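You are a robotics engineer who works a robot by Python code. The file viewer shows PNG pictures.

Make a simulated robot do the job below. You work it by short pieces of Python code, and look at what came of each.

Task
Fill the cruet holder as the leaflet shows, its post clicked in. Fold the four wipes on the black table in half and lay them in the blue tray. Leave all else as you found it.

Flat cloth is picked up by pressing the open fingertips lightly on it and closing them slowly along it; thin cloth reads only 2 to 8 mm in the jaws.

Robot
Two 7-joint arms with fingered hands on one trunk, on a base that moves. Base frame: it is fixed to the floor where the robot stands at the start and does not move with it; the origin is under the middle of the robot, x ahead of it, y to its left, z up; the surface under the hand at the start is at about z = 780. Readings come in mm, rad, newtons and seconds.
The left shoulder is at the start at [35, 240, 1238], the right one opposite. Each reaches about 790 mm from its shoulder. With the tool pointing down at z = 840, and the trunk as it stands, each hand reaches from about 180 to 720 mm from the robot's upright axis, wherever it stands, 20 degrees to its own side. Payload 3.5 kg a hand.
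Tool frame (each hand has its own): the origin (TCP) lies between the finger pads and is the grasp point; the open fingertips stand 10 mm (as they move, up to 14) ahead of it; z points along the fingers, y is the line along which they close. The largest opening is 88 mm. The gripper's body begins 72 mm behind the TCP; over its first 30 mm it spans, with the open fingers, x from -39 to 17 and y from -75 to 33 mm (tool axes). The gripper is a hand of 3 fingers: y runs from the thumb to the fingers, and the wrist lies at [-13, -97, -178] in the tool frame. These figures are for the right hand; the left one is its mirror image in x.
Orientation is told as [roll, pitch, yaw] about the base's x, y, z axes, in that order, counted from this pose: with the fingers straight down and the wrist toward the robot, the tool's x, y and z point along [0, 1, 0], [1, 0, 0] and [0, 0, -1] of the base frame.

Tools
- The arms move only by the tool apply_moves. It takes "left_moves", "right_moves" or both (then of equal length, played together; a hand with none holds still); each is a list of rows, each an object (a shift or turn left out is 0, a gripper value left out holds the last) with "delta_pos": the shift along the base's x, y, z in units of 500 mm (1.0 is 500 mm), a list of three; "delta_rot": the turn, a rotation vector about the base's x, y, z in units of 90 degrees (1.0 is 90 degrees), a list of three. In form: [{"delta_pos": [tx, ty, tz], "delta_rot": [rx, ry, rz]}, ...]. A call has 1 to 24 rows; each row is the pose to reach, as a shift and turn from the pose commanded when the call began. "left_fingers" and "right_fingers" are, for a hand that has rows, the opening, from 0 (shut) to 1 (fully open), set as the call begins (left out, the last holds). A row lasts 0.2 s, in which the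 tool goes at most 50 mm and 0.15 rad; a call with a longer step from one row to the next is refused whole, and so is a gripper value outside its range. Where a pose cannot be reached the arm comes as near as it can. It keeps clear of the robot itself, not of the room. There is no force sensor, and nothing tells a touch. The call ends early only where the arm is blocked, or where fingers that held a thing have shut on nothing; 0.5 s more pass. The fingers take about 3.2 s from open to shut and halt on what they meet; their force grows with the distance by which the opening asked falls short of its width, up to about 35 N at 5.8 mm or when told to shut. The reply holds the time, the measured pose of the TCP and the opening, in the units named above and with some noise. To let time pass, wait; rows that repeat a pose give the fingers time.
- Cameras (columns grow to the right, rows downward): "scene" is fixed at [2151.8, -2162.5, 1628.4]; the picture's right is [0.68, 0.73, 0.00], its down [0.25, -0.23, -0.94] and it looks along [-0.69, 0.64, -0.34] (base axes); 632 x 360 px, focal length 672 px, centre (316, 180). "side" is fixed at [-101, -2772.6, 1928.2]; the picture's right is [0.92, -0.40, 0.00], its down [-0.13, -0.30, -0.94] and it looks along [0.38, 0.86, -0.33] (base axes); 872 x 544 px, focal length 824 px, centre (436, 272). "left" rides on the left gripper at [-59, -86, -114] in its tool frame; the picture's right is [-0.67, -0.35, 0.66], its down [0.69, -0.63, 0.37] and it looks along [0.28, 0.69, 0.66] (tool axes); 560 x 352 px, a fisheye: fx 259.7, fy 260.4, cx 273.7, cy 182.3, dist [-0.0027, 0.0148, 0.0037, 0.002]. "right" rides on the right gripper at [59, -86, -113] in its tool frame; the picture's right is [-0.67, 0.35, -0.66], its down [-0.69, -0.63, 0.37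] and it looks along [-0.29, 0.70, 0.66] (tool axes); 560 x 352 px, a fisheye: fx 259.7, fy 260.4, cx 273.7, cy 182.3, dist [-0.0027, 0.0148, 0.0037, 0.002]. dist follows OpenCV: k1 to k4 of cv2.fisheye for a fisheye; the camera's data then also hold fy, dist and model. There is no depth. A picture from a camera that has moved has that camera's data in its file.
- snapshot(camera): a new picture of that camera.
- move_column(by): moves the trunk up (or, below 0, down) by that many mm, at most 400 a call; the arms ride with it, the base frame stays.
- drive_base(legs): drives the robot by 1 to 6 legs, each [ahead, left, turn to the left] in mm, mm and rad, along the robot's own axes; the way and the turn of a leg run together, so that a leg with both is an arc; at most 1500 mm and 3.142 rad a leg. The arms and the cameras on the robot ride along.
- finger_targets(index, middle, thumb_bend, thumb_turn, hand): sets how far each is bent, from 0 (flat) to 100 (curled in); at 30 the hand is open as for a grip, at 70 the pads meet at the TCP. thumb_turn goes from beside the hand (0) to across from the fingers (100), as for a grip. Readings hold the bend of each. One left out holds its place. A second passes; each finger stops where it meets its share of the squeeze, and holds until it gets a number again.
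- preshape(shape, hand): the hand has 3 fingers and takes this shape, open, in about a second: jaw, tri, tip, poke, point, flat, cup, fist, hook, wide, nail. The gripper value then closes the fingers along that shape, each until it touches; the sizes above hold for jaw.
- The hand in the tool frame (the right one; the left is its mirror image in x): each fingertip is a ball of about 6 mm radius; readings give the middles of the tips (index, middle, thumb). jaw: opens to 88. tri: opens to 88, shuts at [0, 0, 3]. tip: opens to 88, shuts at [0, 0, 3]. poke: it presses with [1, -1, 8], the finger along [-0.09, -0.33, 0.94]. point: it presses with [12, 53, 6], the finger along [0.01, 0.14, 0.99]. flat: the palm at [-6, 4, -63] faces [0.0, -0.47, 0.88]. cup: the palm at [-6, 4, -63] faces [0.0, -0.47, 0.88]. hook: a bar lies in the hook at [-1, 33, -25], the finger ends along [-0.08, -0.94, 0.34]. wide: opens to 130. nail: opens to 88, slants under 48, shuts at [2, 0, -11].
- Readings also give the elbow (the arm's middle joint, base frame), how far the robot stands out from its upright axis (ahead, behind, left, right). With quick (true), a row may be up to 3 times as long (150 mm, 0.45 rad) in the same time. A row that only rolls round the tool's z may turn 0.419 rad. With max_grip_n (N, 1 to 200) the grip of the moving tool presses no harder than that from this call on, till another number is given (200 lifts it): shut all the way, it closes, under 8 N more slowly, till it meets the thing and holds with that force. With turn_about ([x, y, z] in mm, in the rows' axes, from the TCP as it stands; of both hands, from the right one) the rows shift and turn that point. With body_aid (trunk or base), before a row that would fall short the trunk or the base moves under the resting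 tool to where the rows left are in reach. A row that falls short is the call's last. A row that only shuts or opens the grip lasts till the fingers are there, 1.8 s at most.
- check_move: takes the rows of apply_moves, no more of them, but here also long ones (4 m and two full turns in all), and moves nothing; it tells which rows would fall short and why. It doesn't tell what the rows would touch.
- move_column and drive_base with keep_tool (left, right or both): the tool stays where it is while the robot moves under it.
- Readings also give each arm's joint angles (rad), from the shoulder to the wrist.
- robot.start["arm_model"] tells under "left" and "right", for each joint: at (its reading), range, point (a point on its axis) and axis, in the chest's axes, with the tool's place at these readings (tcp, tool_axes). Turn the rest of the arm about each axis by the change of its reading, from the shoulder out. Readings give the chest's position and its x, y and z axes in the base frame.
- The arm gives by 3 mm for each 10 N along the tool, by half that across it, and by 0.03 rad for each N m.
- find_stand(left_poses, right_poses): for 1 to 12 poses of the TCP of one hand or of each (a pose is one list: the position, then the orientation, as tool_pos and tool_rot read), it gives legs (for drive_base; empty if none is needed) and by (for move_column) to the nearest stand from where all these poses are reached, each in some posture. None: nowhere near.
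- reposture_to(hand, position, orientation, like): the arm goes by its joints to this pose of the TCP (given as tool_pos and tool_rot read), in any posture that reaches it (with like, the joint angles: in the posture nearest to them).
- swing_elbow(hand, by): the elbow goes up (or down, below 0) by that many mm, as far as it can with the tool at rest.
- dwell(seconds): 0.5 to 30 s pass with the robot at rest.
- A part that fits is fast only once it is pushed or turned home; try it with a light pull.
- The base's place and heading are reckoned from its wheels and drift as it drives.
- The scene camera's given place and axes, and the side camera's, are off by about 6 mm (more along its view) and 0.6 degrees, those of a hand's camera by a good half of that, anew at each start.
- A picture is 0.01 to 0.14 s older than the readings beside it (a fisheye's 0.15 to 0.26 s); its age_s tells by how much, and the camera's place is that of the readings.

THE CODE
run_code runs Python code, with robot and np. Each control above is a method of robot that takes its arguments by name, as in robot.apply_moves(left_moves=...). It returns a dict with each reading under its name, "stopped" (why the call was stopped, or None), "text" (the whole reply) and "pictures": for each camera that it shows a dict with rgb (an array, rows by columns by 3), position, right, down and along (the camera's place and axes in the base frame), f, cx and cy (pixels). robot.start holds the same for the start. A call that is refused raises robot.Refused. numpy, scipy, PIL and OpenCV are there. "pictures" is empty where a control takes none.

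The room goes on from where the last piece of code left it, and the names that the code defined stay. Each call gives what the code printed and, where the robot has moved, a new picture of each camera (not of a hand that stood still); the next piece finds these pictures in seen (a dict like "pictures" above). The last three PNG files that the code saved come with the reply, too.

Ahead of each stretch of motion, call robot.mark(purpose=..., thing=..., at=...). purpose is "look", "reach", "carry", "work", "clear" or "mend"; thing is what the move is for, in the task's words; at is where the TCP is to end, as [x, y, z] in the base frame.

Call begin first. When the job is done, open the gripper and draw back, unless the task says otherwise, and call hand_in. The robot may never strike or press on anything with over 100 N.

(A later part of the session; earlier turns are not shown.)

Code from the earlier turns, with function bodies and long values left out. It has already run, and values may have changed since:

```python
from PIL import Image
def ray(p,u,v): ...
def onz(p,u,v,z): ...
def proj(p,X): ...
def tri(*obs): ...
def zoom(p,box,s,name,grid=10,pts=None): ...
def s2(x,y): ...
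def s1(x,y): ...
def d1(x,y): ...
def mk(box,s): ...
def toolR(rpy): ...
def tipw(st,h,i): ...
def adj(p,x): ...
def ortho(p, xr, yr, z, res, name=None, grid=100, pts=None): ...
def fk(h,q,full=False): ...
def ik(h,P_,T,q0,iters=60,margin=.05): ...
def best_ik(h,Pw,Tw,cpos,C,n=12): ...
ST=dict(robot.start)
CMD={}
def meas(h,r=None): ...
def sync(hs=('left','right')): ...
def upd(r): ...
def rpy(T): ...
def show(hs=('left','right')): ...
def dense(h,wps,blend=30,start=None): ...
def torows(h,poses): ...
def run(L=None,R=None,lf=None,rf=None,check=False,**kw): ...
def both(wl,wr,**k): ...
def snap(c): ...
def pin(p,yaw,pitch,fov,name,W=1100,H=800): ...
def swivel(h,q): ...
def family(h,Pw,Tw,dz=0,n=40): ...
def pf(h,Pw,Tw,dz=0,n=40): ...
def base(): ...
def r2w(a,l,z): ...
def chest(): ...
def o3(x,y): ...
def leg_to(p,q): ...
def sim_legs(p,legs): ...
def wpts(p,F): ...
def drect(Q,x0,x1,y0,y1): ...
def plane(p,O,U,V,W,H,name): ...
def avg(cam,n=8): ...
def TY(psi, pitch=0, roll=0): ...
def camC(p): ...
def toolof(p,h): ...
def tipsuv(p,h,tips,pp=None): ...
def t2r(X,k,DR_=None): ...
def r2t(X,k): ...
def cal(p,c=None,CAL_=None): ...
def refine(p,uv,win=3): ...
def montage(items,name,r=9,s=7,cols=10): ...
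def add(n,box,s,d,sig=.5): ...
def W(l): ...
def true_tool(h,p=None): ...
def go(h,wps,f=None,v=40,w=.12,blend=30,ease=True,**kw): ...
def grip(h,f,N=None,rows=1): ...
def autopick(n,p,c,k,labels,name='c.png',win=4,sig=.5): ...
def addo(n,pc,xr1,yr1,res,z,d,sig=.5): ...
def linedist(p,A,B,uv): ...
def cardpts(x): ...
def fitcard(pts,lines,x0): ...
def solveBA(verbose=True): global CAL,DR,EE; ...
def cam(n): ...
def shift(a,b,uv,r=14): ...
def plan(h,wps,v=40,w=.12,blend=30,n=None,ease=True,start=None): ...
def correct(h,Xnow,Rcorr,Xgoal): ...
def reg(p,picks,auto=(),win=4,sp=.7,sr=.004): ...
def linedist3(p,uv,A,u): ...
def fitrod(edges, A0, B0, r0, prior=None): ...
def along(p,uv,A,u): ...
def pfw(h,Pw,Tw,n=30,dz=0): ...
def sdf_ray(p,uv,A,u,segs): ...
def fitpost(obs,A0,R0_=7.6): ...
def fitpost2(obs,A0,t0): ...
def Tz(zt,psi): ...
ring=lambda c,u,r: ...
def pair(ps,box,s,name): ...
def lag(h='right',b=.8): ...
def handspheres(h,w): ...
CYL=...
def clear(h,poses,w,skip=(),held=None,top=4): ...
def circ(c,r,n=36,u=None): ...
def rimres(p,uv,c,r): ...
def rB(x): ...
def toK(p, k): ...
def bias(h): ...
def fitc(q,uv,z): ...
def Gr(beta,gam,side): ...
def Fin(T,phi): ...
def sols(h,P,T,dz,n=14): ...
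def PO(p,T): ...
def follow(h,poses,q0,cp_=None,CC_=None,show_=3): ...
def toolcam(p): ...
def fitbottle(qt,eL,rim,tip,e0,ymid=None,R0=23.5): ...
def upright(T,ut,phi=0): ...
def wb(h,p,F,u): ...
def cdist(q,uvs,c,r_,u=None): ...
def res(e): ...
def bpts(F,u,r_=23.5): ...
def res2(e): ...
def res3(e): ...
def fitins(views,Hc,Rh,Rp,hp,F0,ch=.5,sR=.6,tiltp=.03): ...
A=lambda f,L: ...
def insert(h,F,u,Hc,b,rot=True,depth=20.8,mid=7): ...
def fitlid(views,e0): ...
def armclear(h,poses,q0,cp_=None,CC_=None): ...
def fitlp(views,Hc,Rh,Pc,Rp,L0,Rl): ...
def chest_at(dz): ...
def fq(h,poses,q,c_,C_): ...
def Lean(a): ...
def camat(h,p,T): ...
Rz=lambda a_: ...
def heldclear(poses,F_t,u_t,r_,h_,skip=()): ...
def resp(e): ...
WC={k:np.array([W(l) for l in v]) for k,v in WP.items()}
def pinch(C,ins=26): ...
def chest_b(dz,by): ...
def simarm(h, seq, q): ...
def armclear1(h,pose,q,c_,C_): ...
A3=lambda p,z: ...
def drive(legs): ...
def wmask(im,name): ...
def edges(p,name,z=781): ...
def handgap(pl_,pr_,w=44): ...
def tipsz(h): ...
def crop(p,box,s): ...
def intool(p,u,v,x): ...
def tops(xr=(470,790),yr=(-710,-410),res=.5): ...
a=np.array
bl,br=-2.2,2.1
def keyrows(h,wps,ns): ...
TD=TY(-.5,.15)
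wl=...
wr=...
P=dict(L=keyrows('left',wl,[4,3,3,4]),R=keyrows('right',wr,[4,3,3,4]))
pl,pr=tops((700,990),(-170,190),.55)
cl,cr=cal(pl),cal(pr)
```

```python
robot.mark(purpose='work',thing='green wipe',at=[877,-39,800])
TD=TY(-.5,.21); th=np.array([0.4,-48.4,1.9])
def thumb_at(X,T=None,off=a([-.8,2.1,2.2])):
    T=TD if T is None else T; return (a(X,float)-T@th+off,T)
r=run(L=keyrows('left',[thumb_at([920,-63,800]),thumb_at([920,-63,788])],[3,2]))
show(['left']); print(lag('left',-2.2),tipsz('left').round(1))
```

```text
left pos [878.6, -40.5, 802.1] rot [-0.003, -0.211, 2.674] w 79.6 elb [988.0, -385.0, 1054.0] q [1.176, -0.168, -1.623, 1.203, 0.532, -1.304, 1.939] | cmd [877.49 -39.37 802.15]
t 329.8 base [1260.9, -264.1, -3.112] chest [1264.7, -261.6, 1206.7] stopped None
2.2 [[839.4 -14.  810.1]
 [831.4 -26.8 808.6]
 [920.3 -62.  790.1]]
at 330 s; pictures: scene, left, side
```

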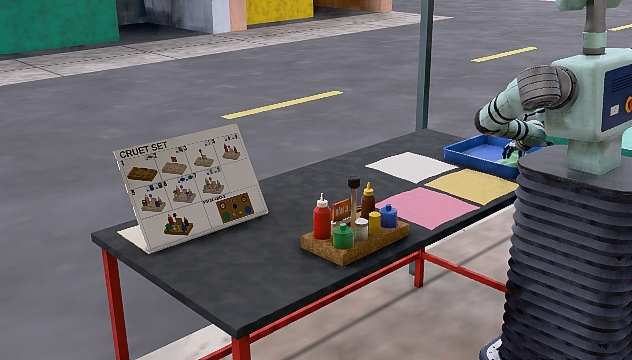

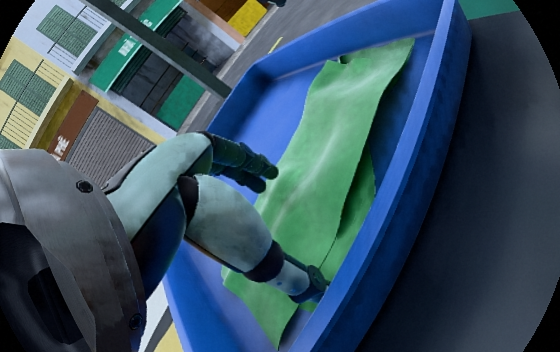

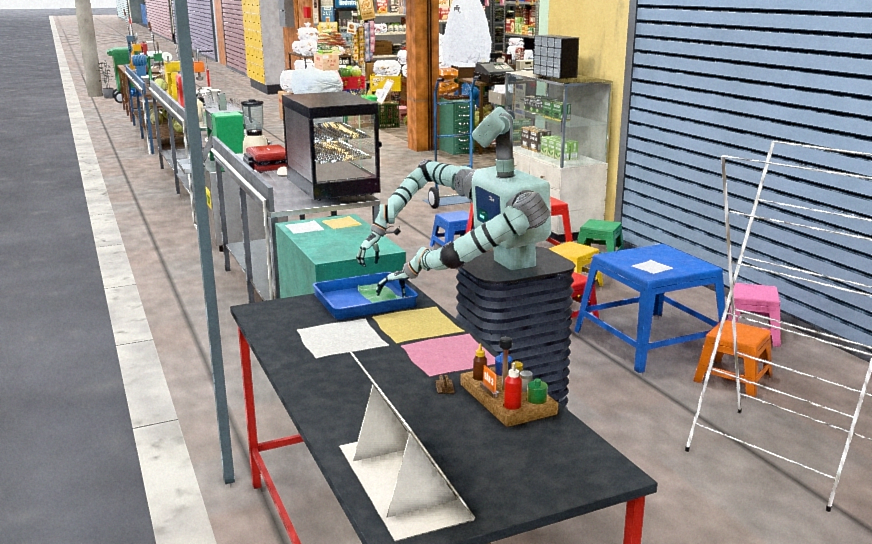

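```python
r=run(L=keyrows('left',[thumb_at([920,-63,789.4]),thumb_at([912,-101,789.4]),thumb_at([912,-101,789.4]),thumb_at([905,-99,812])],[1,5,1,3]))
show(['left']); print(lag('left',-2.2),tipsz('left').round(1))
pl,pr=tops((700,990),(-170,190),.55)
```

```text
left pos [863.1, -77.6, 824.4] rot [-0.003, -0.215, 2.674] w 79.1 elb [972.0, -430.0, 1050.0] q [1.143, -0.01, -1.538, 1.41, 0.534, -1.382, 1.881] | cmd [862.49 -75.37 826.15]
t 332.3 base [1261.0, -264.2, -3.112] chest [1263.8, -261.3, 1206.3] stopped None
0.5 [[823.9 -51.1 832.6]
 [815.9 -64.  831.1]
 [904.8 -99.1 812.2]]
at 333 s; pictures: scene, left, side, h.png
```

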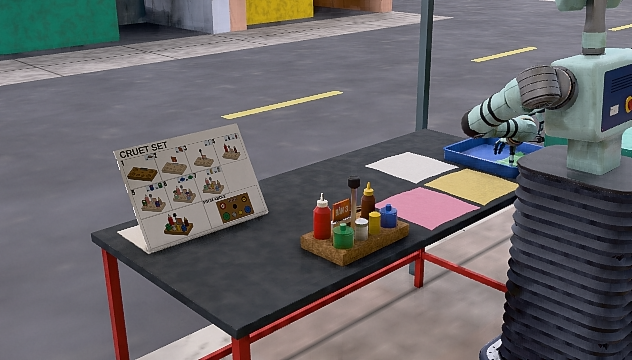

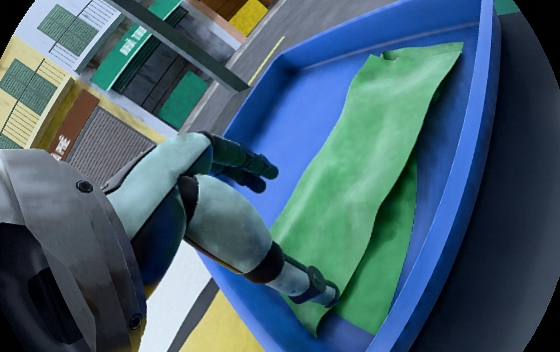

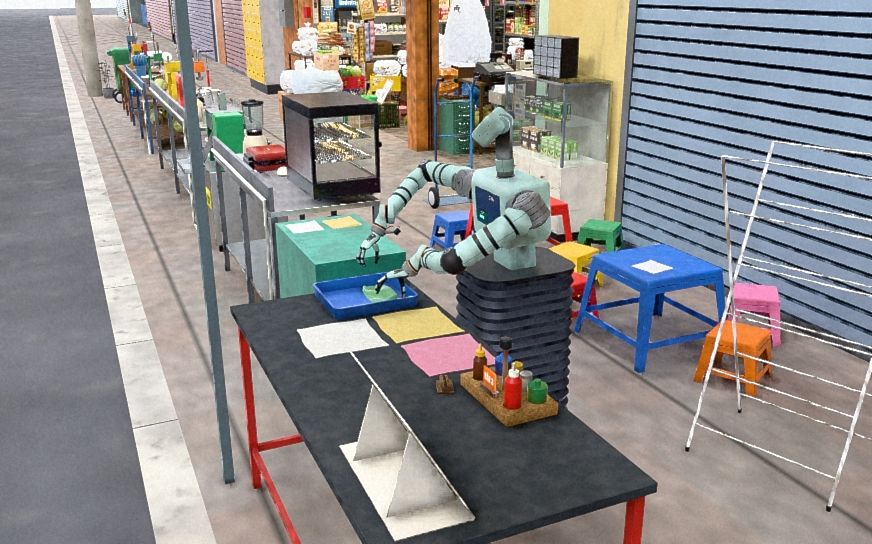

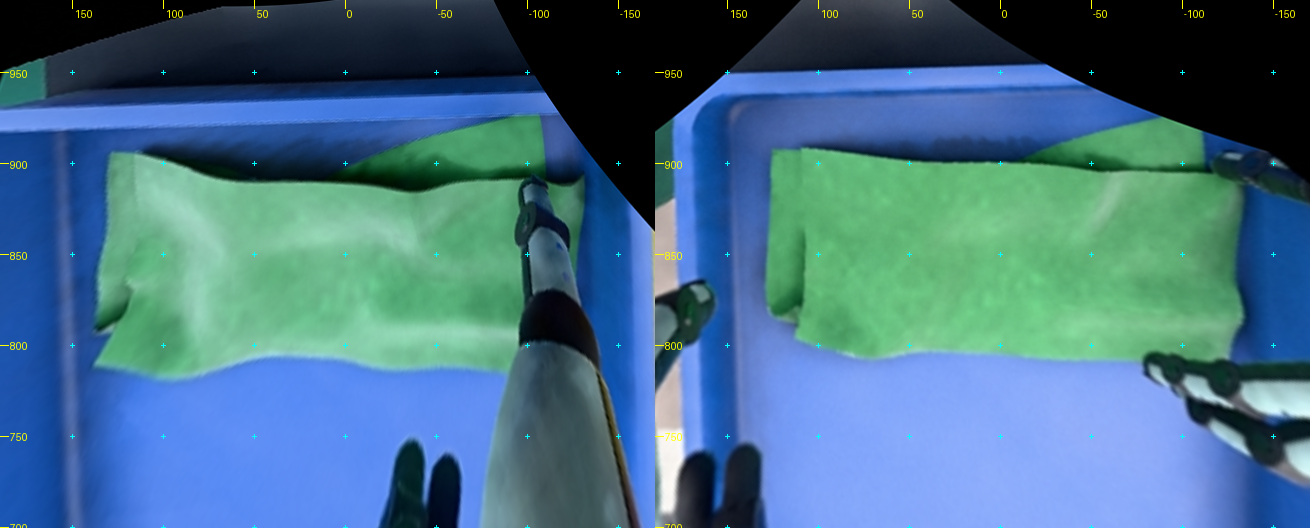

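```python
robot.mark(purpose='work',thing='green wipe',at=[866,-61,805])
r=run(L=keyrows('left',[thumb_at([880,-102,806]),thumb_at([880,-102,791.]),thumb_at([880,-102,791.])],[2,2,1]))
print(lag('left',-2.0),tipsz('left').round(1))
r=run(L=keyrows('left',[thumb_at([908,-84,790.8]),thumb_at([908,-84,790.8]),thumb_at([903,-84,815])],[5,1,3]))
show(['left']); print(lag('left',-2.0),tipsz('left').round(1))
pl,pr=tops((700,990),(-170,190),.55)
```

```text
-0.0 [[ 798.5  -53.5  811.3]
 [ 790.5  -66.4  809.8]
 [ 879.8 -101.3  791.8]]
left pos [861.2, -61.6, 827.2] rot [-0.003, -0.215, 2.674] w 80.5 elb [974.0, -414.0, 1054.0] q [1.164, -0.063, -1.532, 1.34, 0.546, -1.361, 1.871] | cmd [860.49 -60.37 829.15]
t 336.1 base [1261.0, -264.2, -3.112] chest [1263.9, -261.2, 1206.7] stopped None
0.1 [[822.  -35.1 835.4]
 [814.  -48.  833.9]
 [903.2 -83.  814. ]]
at 336 s; pictures: scene, left, side, h.png
```

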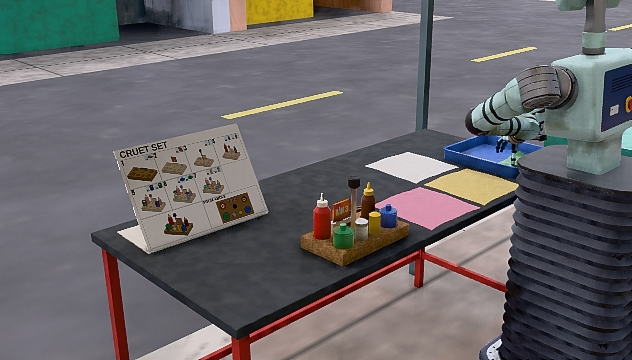

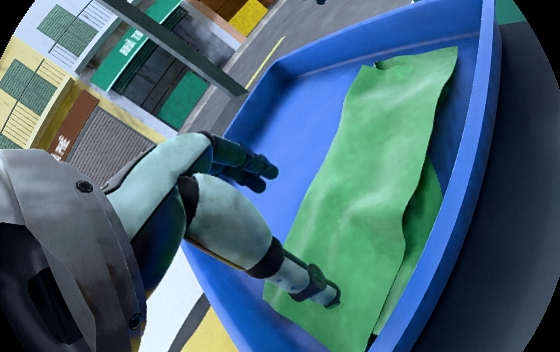

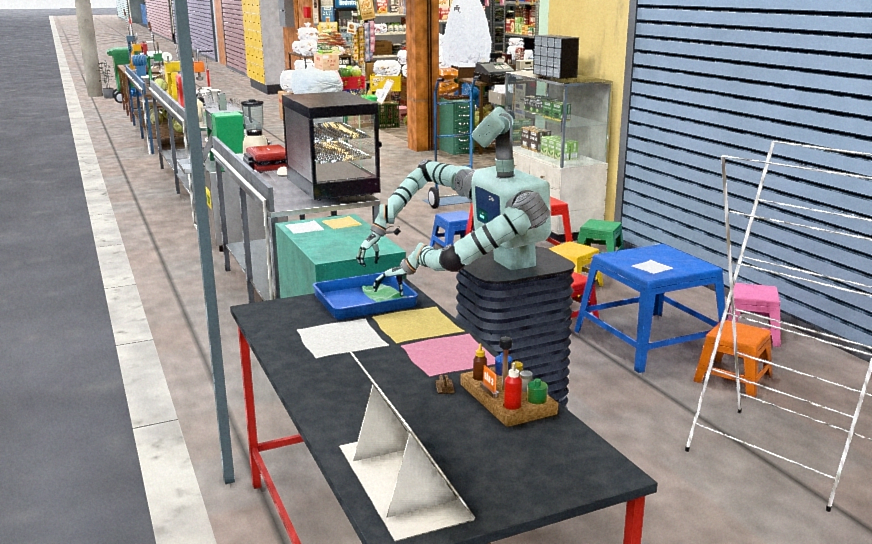

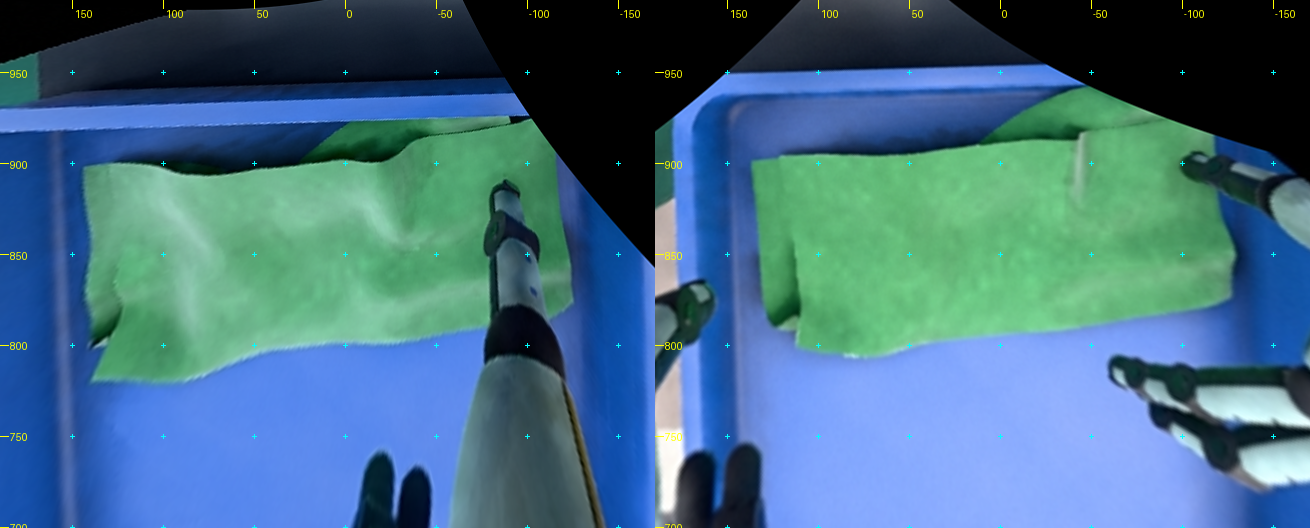

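```python
OFF=a([-1,-8.5,0])
for k in('white','yellow','pink'): WC[k]=WC[k]+OFF
for k in CYL: c,r_,z0,z1=CYL[k]; CYL[k]=(a(c)+OFF[:2],r_,z0,z1)
print(pinch(WC['yellow'],27))
OL=a([-.8,2.0,2.0]); OR=a([.6,2.7,-2.2])   # command minus measured, free air
YL=TY(-.05,.012); YR=TY(0,.012)
wl=[(a([858,-66,872.]),TY(-.42,.12)),(a([880,-300,872.]),TY(-.15,.03)),(a([889,-383,850.])+OL,YL),(a([889,-383,803.])+OL,YL)]
wr=[(a([852,118,888.]),TY(.12,-.03)),(a([878,-95,880.]),TY(.04,.0)),(a([886,-187,855.])+OR,YR),(a([886,-187,803.])+OR,YR)]
P=both(wl,wr,v=36,blend=40); handgap(P['L'],P['R'],75)
cp,CC=chest(); follow('left',P['L'],a(ST['left_joint angles']),show_=6); follow('right',P['R'],a(ST['right_joint angles']),show_=6)
armclear('left',P['L'],a(ST['left_joint angles']))
def trayclear(h,poses,w):
    Sp=handspheres(h,w); m=(999,)
    Rm=Rz(.033)
    for k,(p,T) in enumerate(poses):
        X=(p+Sp[:,:3]@T.T-[786,6.5,0])@Rm
        ex=np.abs(X[:,0])-157; ey=np.abs(X[:,1])-143
        sd=np.where((ex>0)|(ey>0),np.hypot(np.maximum(ex,0),np.maximum(ey,0)),np.maximum(ex,ey))
        dh=np.maximum(np.abs(sd-4)-4,0); d=np.hypot(dh,np.maximum(X[:,2]-823,0))-Sp[:,3]
        if d.min()<m[0]: m=(round(float(d.min())),k,Sp[d.argmin()].round().tolist())
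    print(h,'tray wall',m)
trayclear('left',P['L'],80); trayclear('right',P['R'],75)
r=run(check=True,**P)
```

```text
(array([ 888.59, -383.54,  780.52]), array([ 886.11, -186.44,  780.62]))
hand gap 18
0 [ 1.19 -0.07 -1.46  1.36  0.67 -1.45  1.85] 0.0 0.0 dq 0.12 sw 76 [ 970. -409. 1063.]
6 [ 0.99  0.47 -1.34  2.03  0.9  -1.91  2.1 ] 0.0 0.0 dq 0.1 sw 72 [ 975. -579. 1047.]
12 [ 0.81  0.77 -1.4   2.1   0.66 -1.67  2.1 ] 0.0 0.0 dq 0.01 sw 79 [1029. -673. 1045.]
0 [ 0.19  1.56 -0.59  2.1   1.02 -0.78  1.04] 0.0 0.0 dq 0.11 sw 103 [1162.  273. 1189.]
6 [ 0.44  0.95 -0.79  2.34  0.85 -1.73  1.67] 0.0 0.0 dq 0.15 sw 67 [1091.  194. 1034.]
12 [ 0.48  0.59 -1.06  2.07  0.56 -1.8   1.84] 0.0 0.0 dq 0.01 sw 54 [1073.  105.  969.]
left arm [('table', (155, 12, 15)), ('blid', (161, 12, 7)), ('browncap', (163, 11, 7)), ('bpot', (166, 12, 7))] elbow [1029. -673. 1045.] [ 0.81  0.77 -1.4   2.1   0.66 -1.67  2.1 ]
left tray wall (35, 2, [-0.0, -46.0, 2.0, 7.0])
right tray wall (24, 12, [-10.0, 48.0, -26.0, 8.0])
every row is in reach
left fingertips at the last pose, as now bent (base frame): [[841.0, -376.0, 802.0], [840.0, -391.0, 800.0], [938.0, -383.0, 800.0]]
right fingertips at the last pose, as now bent (base frame): [[860.0, -193.0, 801.0], [860.0, -179.0, 801.0], [913.0, -186.0, 800.0]]
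at 336 s; pictures: scene, side
```

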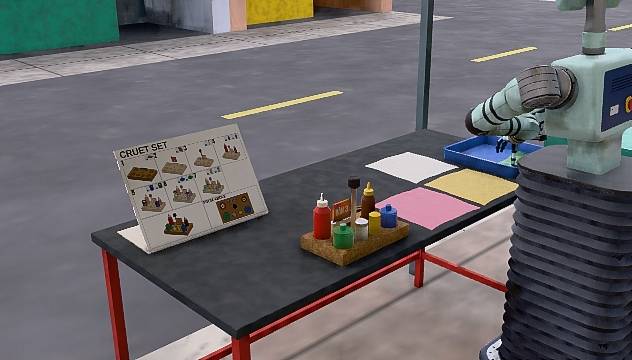

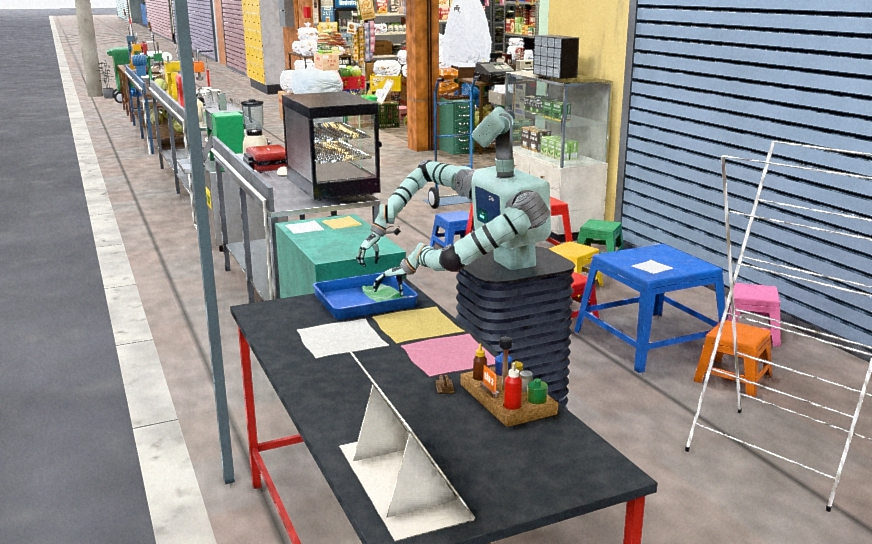

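```python
YL=TY(-.07,.012); YR=TY(0.02,.012)
wl=[(a([858,-68,872.]),TY(-.42,.12)),(a([880,-315,872.]),TY(-.18,.03)),(a([889,-385,850.])+OL,YL),(a([889,-385,803.])+OL,YL)]
wr=[(a([852,122,888.]),TY(.12,-.03)),(a([878,-75,880.]),TY(.08,.0)),(a([886,-184,858.])+OR,YR),(a([886,-184,803.])+OR,YR)]
P=both(wl,wr,v=36,blend=40)
def gaps(P,w=75):
    SL=handspheres('left',w);SR=handspheres('right',w); o=[]
    for (p,T),(q,U) in zip(P['L'],P['R']):
        X=p+SL[:,:3]@T.T;Y=q+SR[:,:3]@U.T; o.append(round((np.linalg.norm(X[:,None]-Y[None],axis=2)-SL[:,3,None]-SR[None,:,3]).min()))
    return o
g=gaps(P); print(g); trayclear('right',P['R'],75)
r=run(check=True,**P)
if min(g)>=24 and 'every row is in reach' in r['text']:
    robot.mark(purpose='reach',thing='yellow wipe',at=[889,-385,790])
    r=run(lf=.85,rf=.85,**P); show(['left','right']); print(tipsz('left').round(1),tipsz('right').round(1),ST['left_fingertips'],ST['right_fingertips'])
    pl,pr=tops((730,1050),(-440,-130),.55)
```

```text
[81, 51, 47, 44, 41, 39, 36, 33, 29, 26, 33, 33, 33]
right tray wall (22, 12, [-10.0, 48.0, -26.0, 8.0])
every row is in reach
left fingertips at the last pose, as now bent (base frame): [[841.0, -377.0, 802.0], [839.0, -392.0, 800.0], [938.0, -386.0, 800.0]]
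right fingertips at the last pose, as now bent (base frame): [[860.0, -190.0, 801.0], [860.0, -176.0, 801.0], [913.0, -183.0, 800.0]]
left pos [888.5, -384.4, 803.4] rot [-0.004, -0.01, 3.103] w 76.1 elb [1023.0, -676.0, 1058.1] q [0.86, 0.798, -1.461, 2.11, 0.653, -1.625, 2.119] | cmd [ 888.2 -383.   805. ]
right pos [885.6, -184.1, 803.3] rot [-0.003, -0.014, -3.087] w 75.4 elb [1073.0, 107.0, 972.0] q [0.487, 0.6, -1.061, 2.082, 0.564, -1.791, 1.819] | cmd [ 886.6 -181.3  800.8]
t 339.8 base [1261.0, -264.2, -3.112] chest [1264.0, -264.0, 1207.1] stopped None
[[ 845.3 -377.1  800.9]
 [ 845.2 -391.7  799.7]
 [ 933.1 -385.4  800.3]] [[ 843.  -190.7  800.7]
 [ 841.9 -177.9  801.4]
 [ 930.5 -180.9  799.7]] [[-5.6, 43.4, 3.0], [9.0, 42.9, 4.1], [-0.7, -44.6, 2.7]] [[4.3, 42.9, 3.2], [-8.6, 43.3, 2.5], [-0.7, -45.1, 3.0]]
at 340 s; pictures: scene, right, left, side, h.png
```

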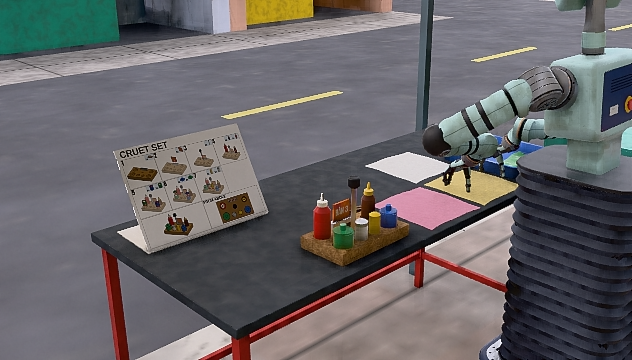

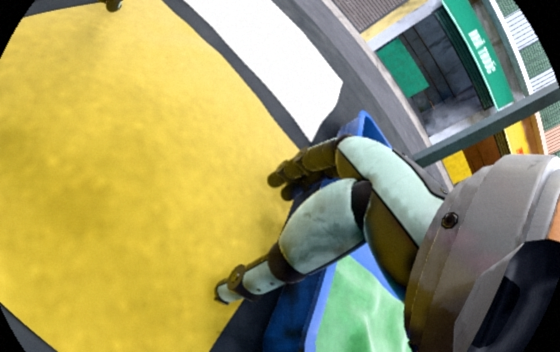

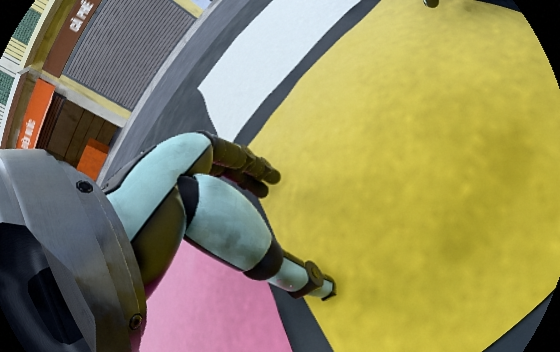

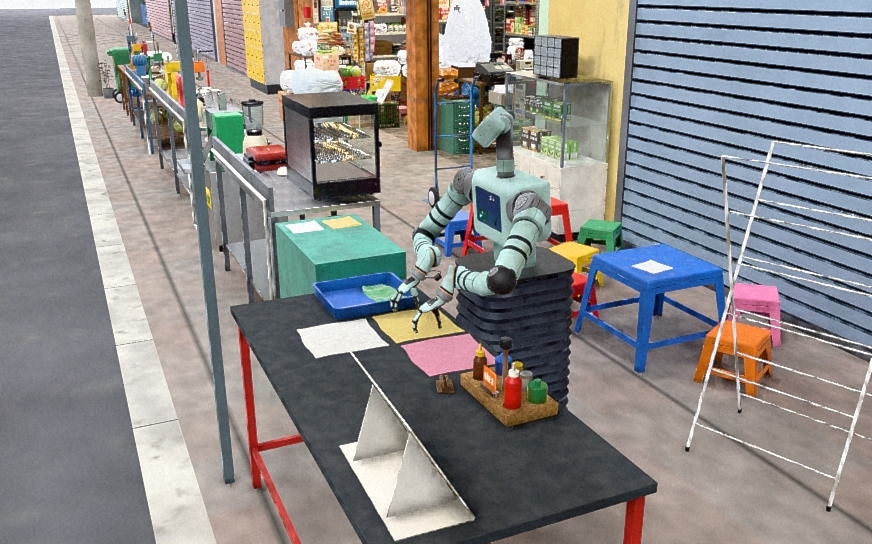

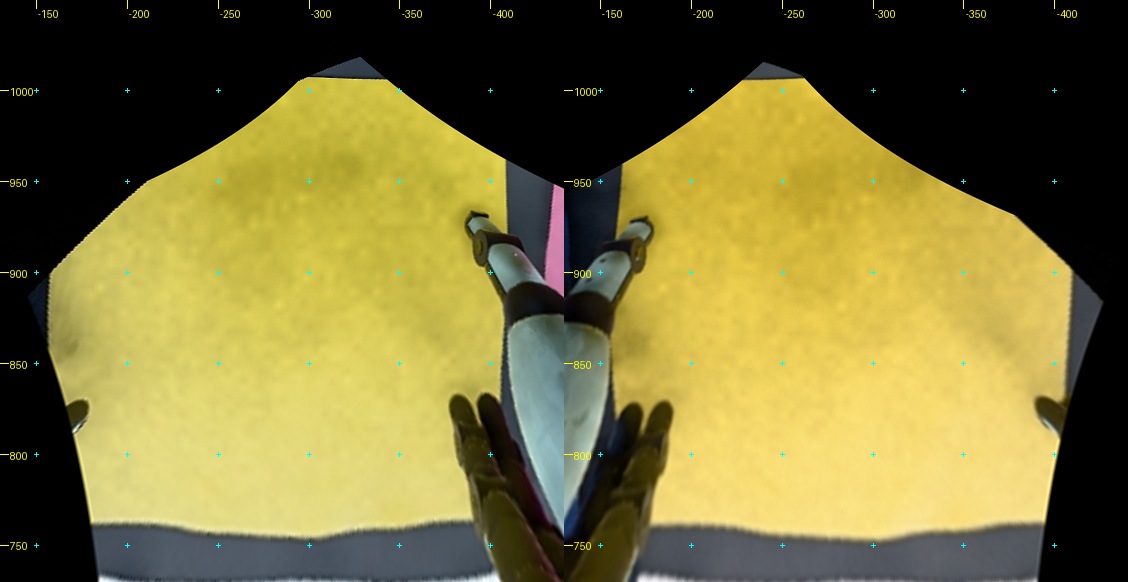

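```python
OL=a([-.3,1.4,1.6]); OR=a([1.,2.8,-2.5])
def pp(h,x,y,z,psi,pitch):
    return (a([x,y,z],float)+(OL if h=='left' else OR),TY(psi,pitch+(.002 if h=='left' else -.002)))
def st():
    for h,O in(('left',OL),('right',OR)):
        print(h,ST[h+'_tool_pos'],'pitch',-ST[h+'_tool_rot'][1],'w',ST[h+'_width'],'lag',round(ST[h+'_tool_pos'][2]-CMD[h][0][2]+O[2],1),'tips z',tipsz(h)[:,2].round(1),np.array(ST[h+'_fingertips']).tolist())
r=run(L=[pp('left',889,-385,z,-.07,.004) for z in(794,790,788.7)],R=[pp('right',887,-184,z,.02,.001) for z in(794,790,788.7)]); st()
robot.mark(purpose='work',thing='yellow wipe',at=[889,-385,789])
sch=(.002,0,-.003,-.006,-.008)
r=run(L=[pp('left',889,-385,788.8,-.07,p+.002) for p in sch],R=[pp('right',887,-184,788.8,.02,p) for p in sch],lf=.55,rf=.55); st()
pl,pr=tops((730,1050),(-440,-130),.55)
```

```text
left [889.0, -385.0, 789.9] pitch 0.012 w 75.9 lag 1.2 tips z [787.4 787.4 786.7] [[-5.6, 43.4, 3.0], [8.8, 42.9, 3.0], [-0.7, -44.6, 2.7]]
right [887.4, -183.9, 789.9] pitch 0.005 w 75.2 lag 1.2 tips z [786.9 786.8 786.7] [[4.3, 42.9, 3.2], [-9.4, 42.7, 3.4], [-0.7, -45.1, 3.0]]
STOPPED clock: 342.5
left_tool_pos: [889.1, -384.9, 789.6]
left_tool_rot: [-0.005, 0.0, 3.103]
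left_width: 13.8
left_shape: jaw
left_bend: [70.0, 67.0, 65.0, 100.0]
left_fingertips: [[-5.2, 7.2, 1.7], [8.9, 11.4, 1.0], [-0.9, -4.8, -0.8]]
left_joint angles: [0.845, 0.785, -1.471, 2.068, 0.625, -1.58, 2.101]
left_elbow: [1025.0, -674.0, 1053.0]
right_tool_pos: [887.7, -184.1, 790.3]
right_tool_rot: [-0.005, 0.007, -3.089]
right_width: 54.5
right_shape: jaw
right_bend: [43.0, 49.0, 45.0, 100.0]
right_fingertips: [[5.1, 35.4, 2.7], [-8.6, 29.3, 3.2], [0.2, -35.3, 3.0]]
right_joint angles: [0.482, 0.593, -1.072, 2.044, 0.557, -1.754, 1.806]
right_elbow: [1075.0, 106.0, 970.0]
left joints allow a turn about the tool's z of: [4.538, -1.396]
right joints allow a turn about the tool's z of: [1.047, -1.396]
trunk travel left (down, up): [-283.0, 172.0]
robot x, y, heading: [1260.9, -264.2, -3.112]
stands out: [430.0, 250.0, 470.0, 440.0]
chest position: [1264.6, -264.1, 1207.1]
chest axes: [[-0.9962, -0.0316, -0.0812], [0.0318, -0.9995, -0.0001], [-0.0811, -0.0027, 0.9967]]
stopped in row 5 (right hand): the held thing left the tool; the commanded pose is now the measured one
left [889.1, -384.9, 789.6] pitch -0.0 w 13.8 lag 1.6 tips z [787.9 788.6 790.4] [[-5.2, 7.2, 1.7], [8.9, 11.4, 1.0], [-0.9, -4.8, -0.8]]
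right [887.7, -184.1, 790.3] pitch -0.007 w 54.5 lag -2.5 tips z [787.3 786.9 787.5] [[5.1, 35.4, 2.7], [-8.6, 29.3, 3.2], [0.2, -35.3, 3.0]]
at 342 s; pictures: scene, right, left, side, h.png
```

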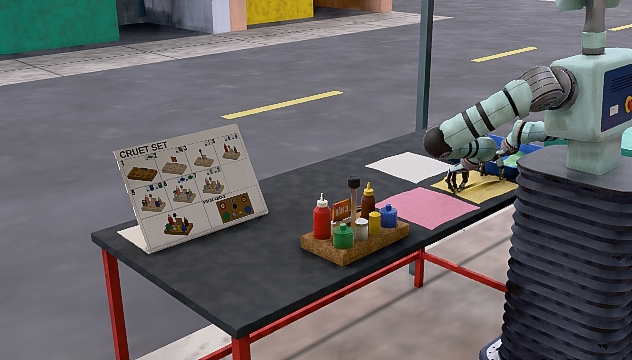

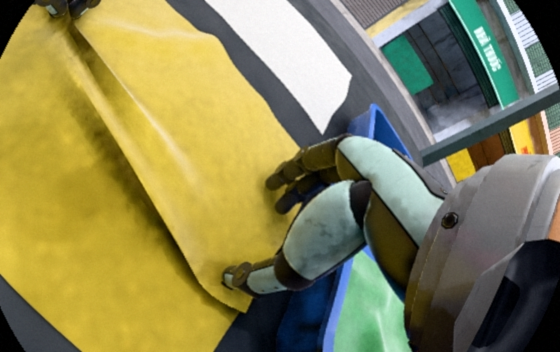

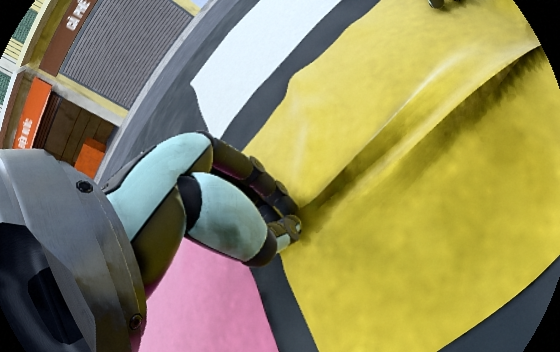

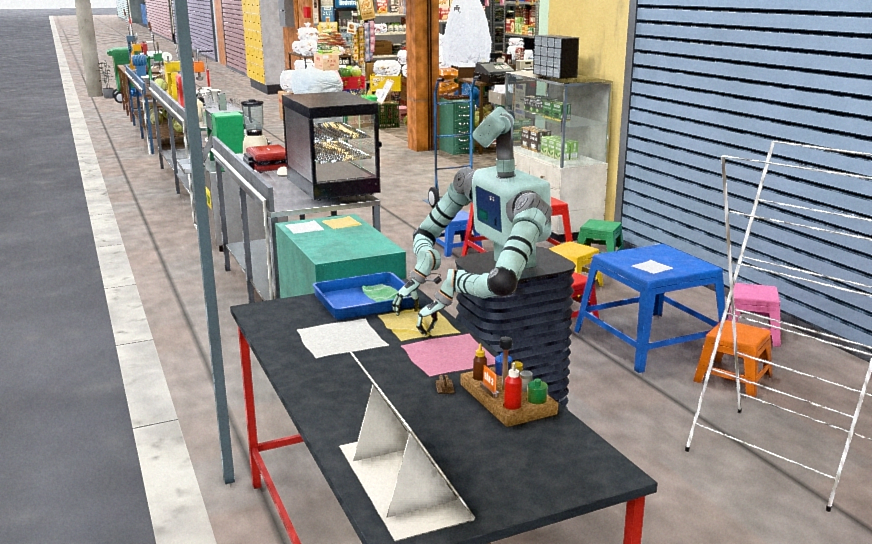

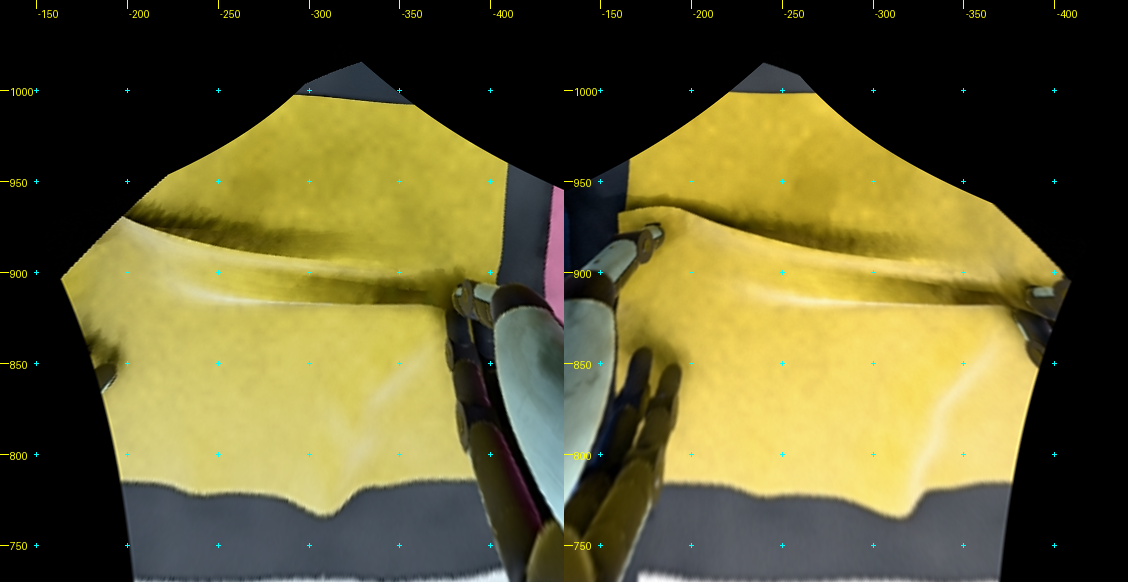

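```python
robot.mark(purpose='mend',thing='yellow wipe',at=[945,-186,792])
OR=a([0,0,0.]); OL=a([0,0,0.])
T1=TY(.02,.09)
R=keyrows('right',[(a([885,-184,815.]),TY(.02,.02)),(a([920,-186,820.]),T1),(a([922,-186,799.]),T1)],[2,3,3])
print(gaps(dict(L=[CMD['left']]*len(R),R=R),75)); trayclear('right',R,80)
r=run(L=[CMD['left']],R=R,lf=0.,rf=.85); st()
pl,pr=tops((730,1050),(-440,-130),.55)
```

```text
[33, 35, 36, 38, 43, 42, 41, 42]
right tray wall (26, 0, [-10.0, 50.0, -26.0, 8.0])
left [888.4, -384.9, 790.8] pitch 0.002 w 0.9 lag 1.2 tips z [787.  790.3 790.3] [[-5.9, 7.1, 3.8], [6.3, 0.8, 0.5], [-3.4, -1.0, 0.5]]
right [922.2, -185.7, 798.4] pitch 0.089 w 71.5 lag -0.6 tips z [799.1 798.9 792.4] [[4.1, 43.0, 3.1], [-9.0, 42.4, 3.3], [0.0, -43.8, 2.1]]
at 345 s; pictures: scene, right, left, side, h.png
```

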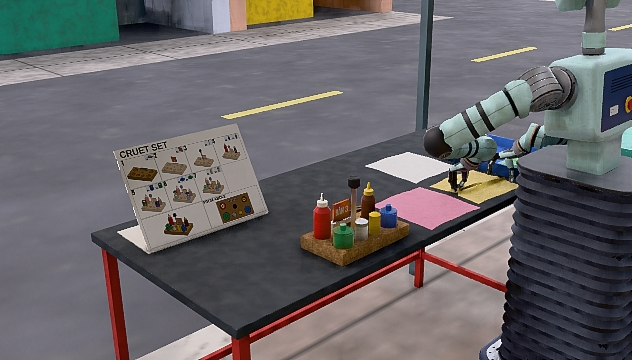

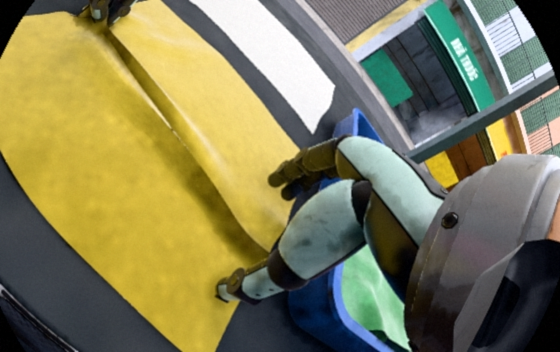

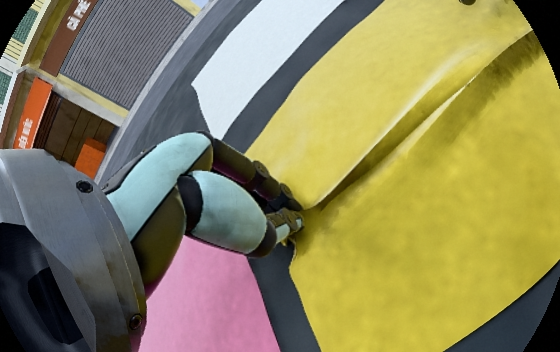

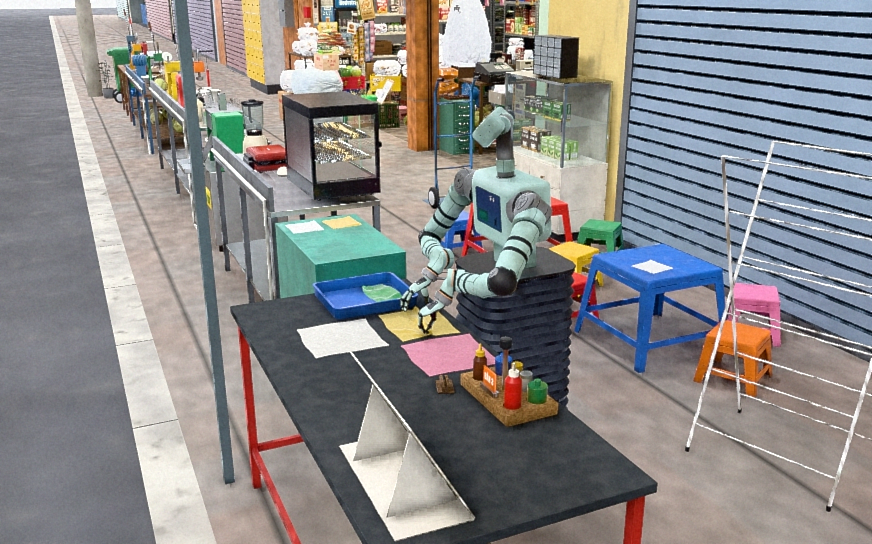

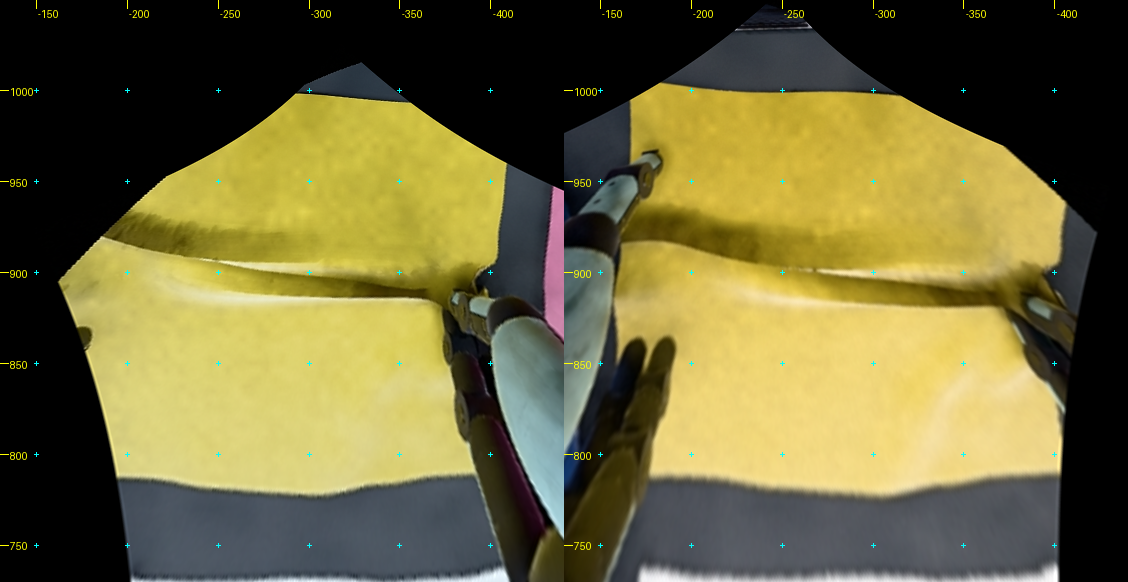

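```python
OR=a([-.2,-.3,.6])
R=keyrows('right',[(a([922,-186,792.9]),T1),(a([923,-186,792.8]),T1),(a([951,-189,792.8]),T1),(a([951,-189,792.8]),T1),(a([948,-189,803.]),T1),(a([920,-187,806.]),TY(.02,.03)),pp('right',910,-187,798,.02,.001)],[1,1,4,1,1,2,2])
r=run(R=R); st()
pl,pr=tops((730,1050),(-440,-130),.55)
```

```text
left [888.2, -385.1, 790.9] pitch 0.002 w 0.7 lag 1.3 tips z [787.1 790.4 790.4] [[-5.9, 7.1, 3.8], [6.3, 0.8, 0.5], [-3.4, -1.0, 0.5]]
right [909.4, -186.7, 798.7] pitch 0.002 w 74.8 lag 0.7 tips z [795.7 795.5 795.5] [[4.1, 43.0, 3.1], [-9.0, 42.4, 3.3], [0.2, -44.2, 3.1]]
at 347 s; pictures: scene, right, side, h.png
```

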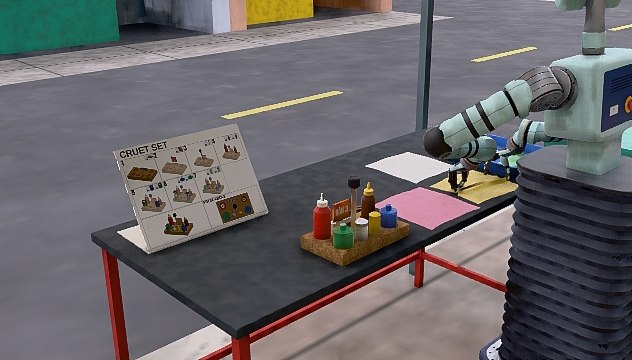

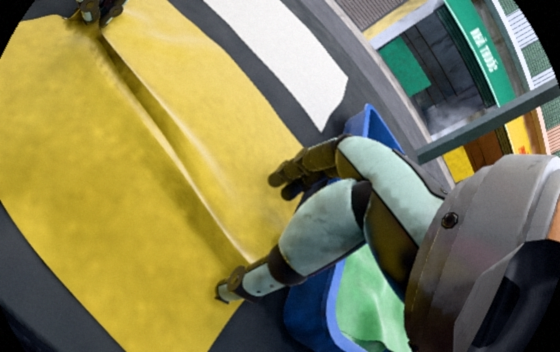

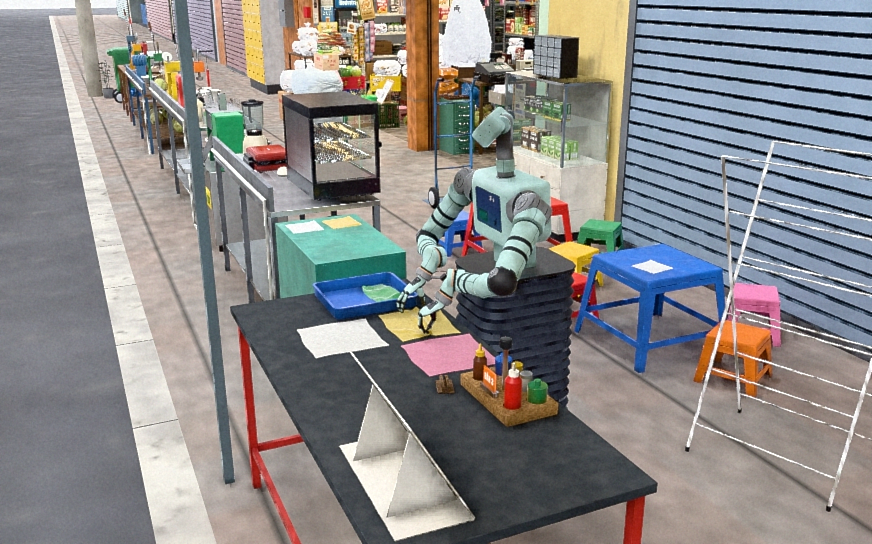

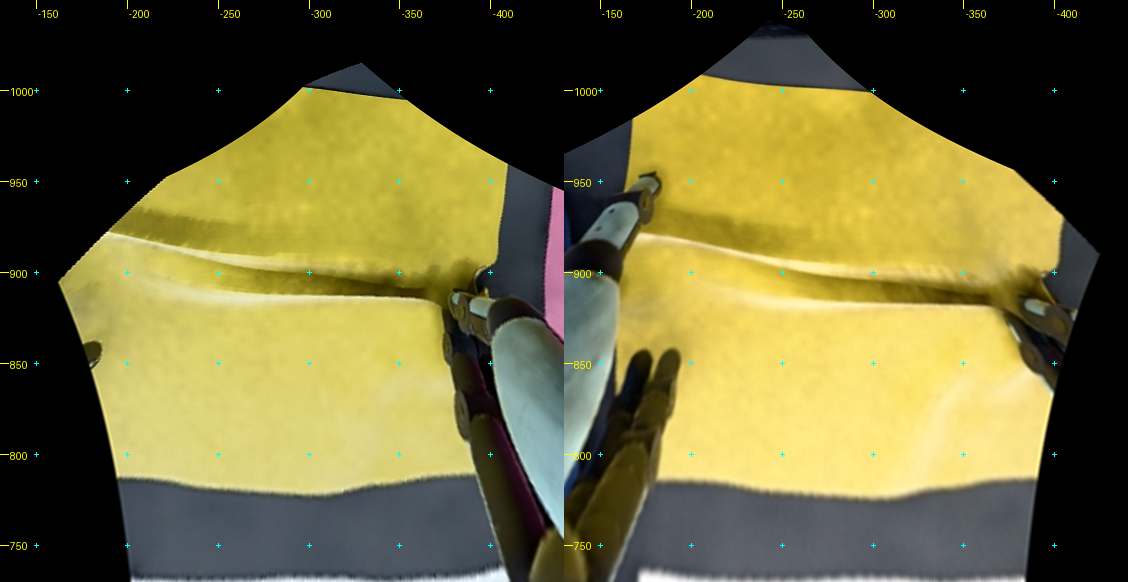

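```python
OR=a([.2,-.3,0.]); T1=TY(.02,.06)
r=run(R=keyrows('right',[(a([911,-187,790.9]),T1),(a([911,-187,790.9]),T1)],[2,1])); st()
R=keyrows('right',[(a([935,-189,790.9]),T1),(a([935,-189,790.9]),T1),(a([933,-189,801.]),T1),pp('right',912,-187,799,.02,.001)],[4,1,1,3])
r=run(R=R); st()
pl,pr=tops((730,1050),(-440,-130),.55)
```

```text
left [888.3, -385.1, 791.0] pitch 0.002 w 0.7 lag 1.4 tips z [787.2 790.5 790.5] [[-5.9, 7.1, 3.8], [6.3, 0.8, 0.5], [-3.4, -1.0, 0.5]]
right [910.5, -187.4, 791.7] pitch 0.058 w 74.8 lag 0.8 tips z [791.1 790.8 786. ] [[4.1, 43.0, 3.1], [-9.0, 42.4, 3.3], [0.2, -44.2, 3.1]]
left [888.3, -385.1, 791.0] pitch 0.002 w 0.7 lag 1.4 tips z [787.2 790.5 790.5] [[-5.9, 7.1, 3.8], [6.3, 0.8, 0.5], [-3.4, -1.0, 0.5]]
right [911.9, -187.1, 799.1] pitch -0.003 w 75.2 lag 0.1 tips z [795.9 795.7 796.5] [[4.1, 43.0, 3.1], [-9.0, 42.4, 3.3], [0.7, -43.8, 2.7]]
at 350 s; pictures: scene, side, h.png
```

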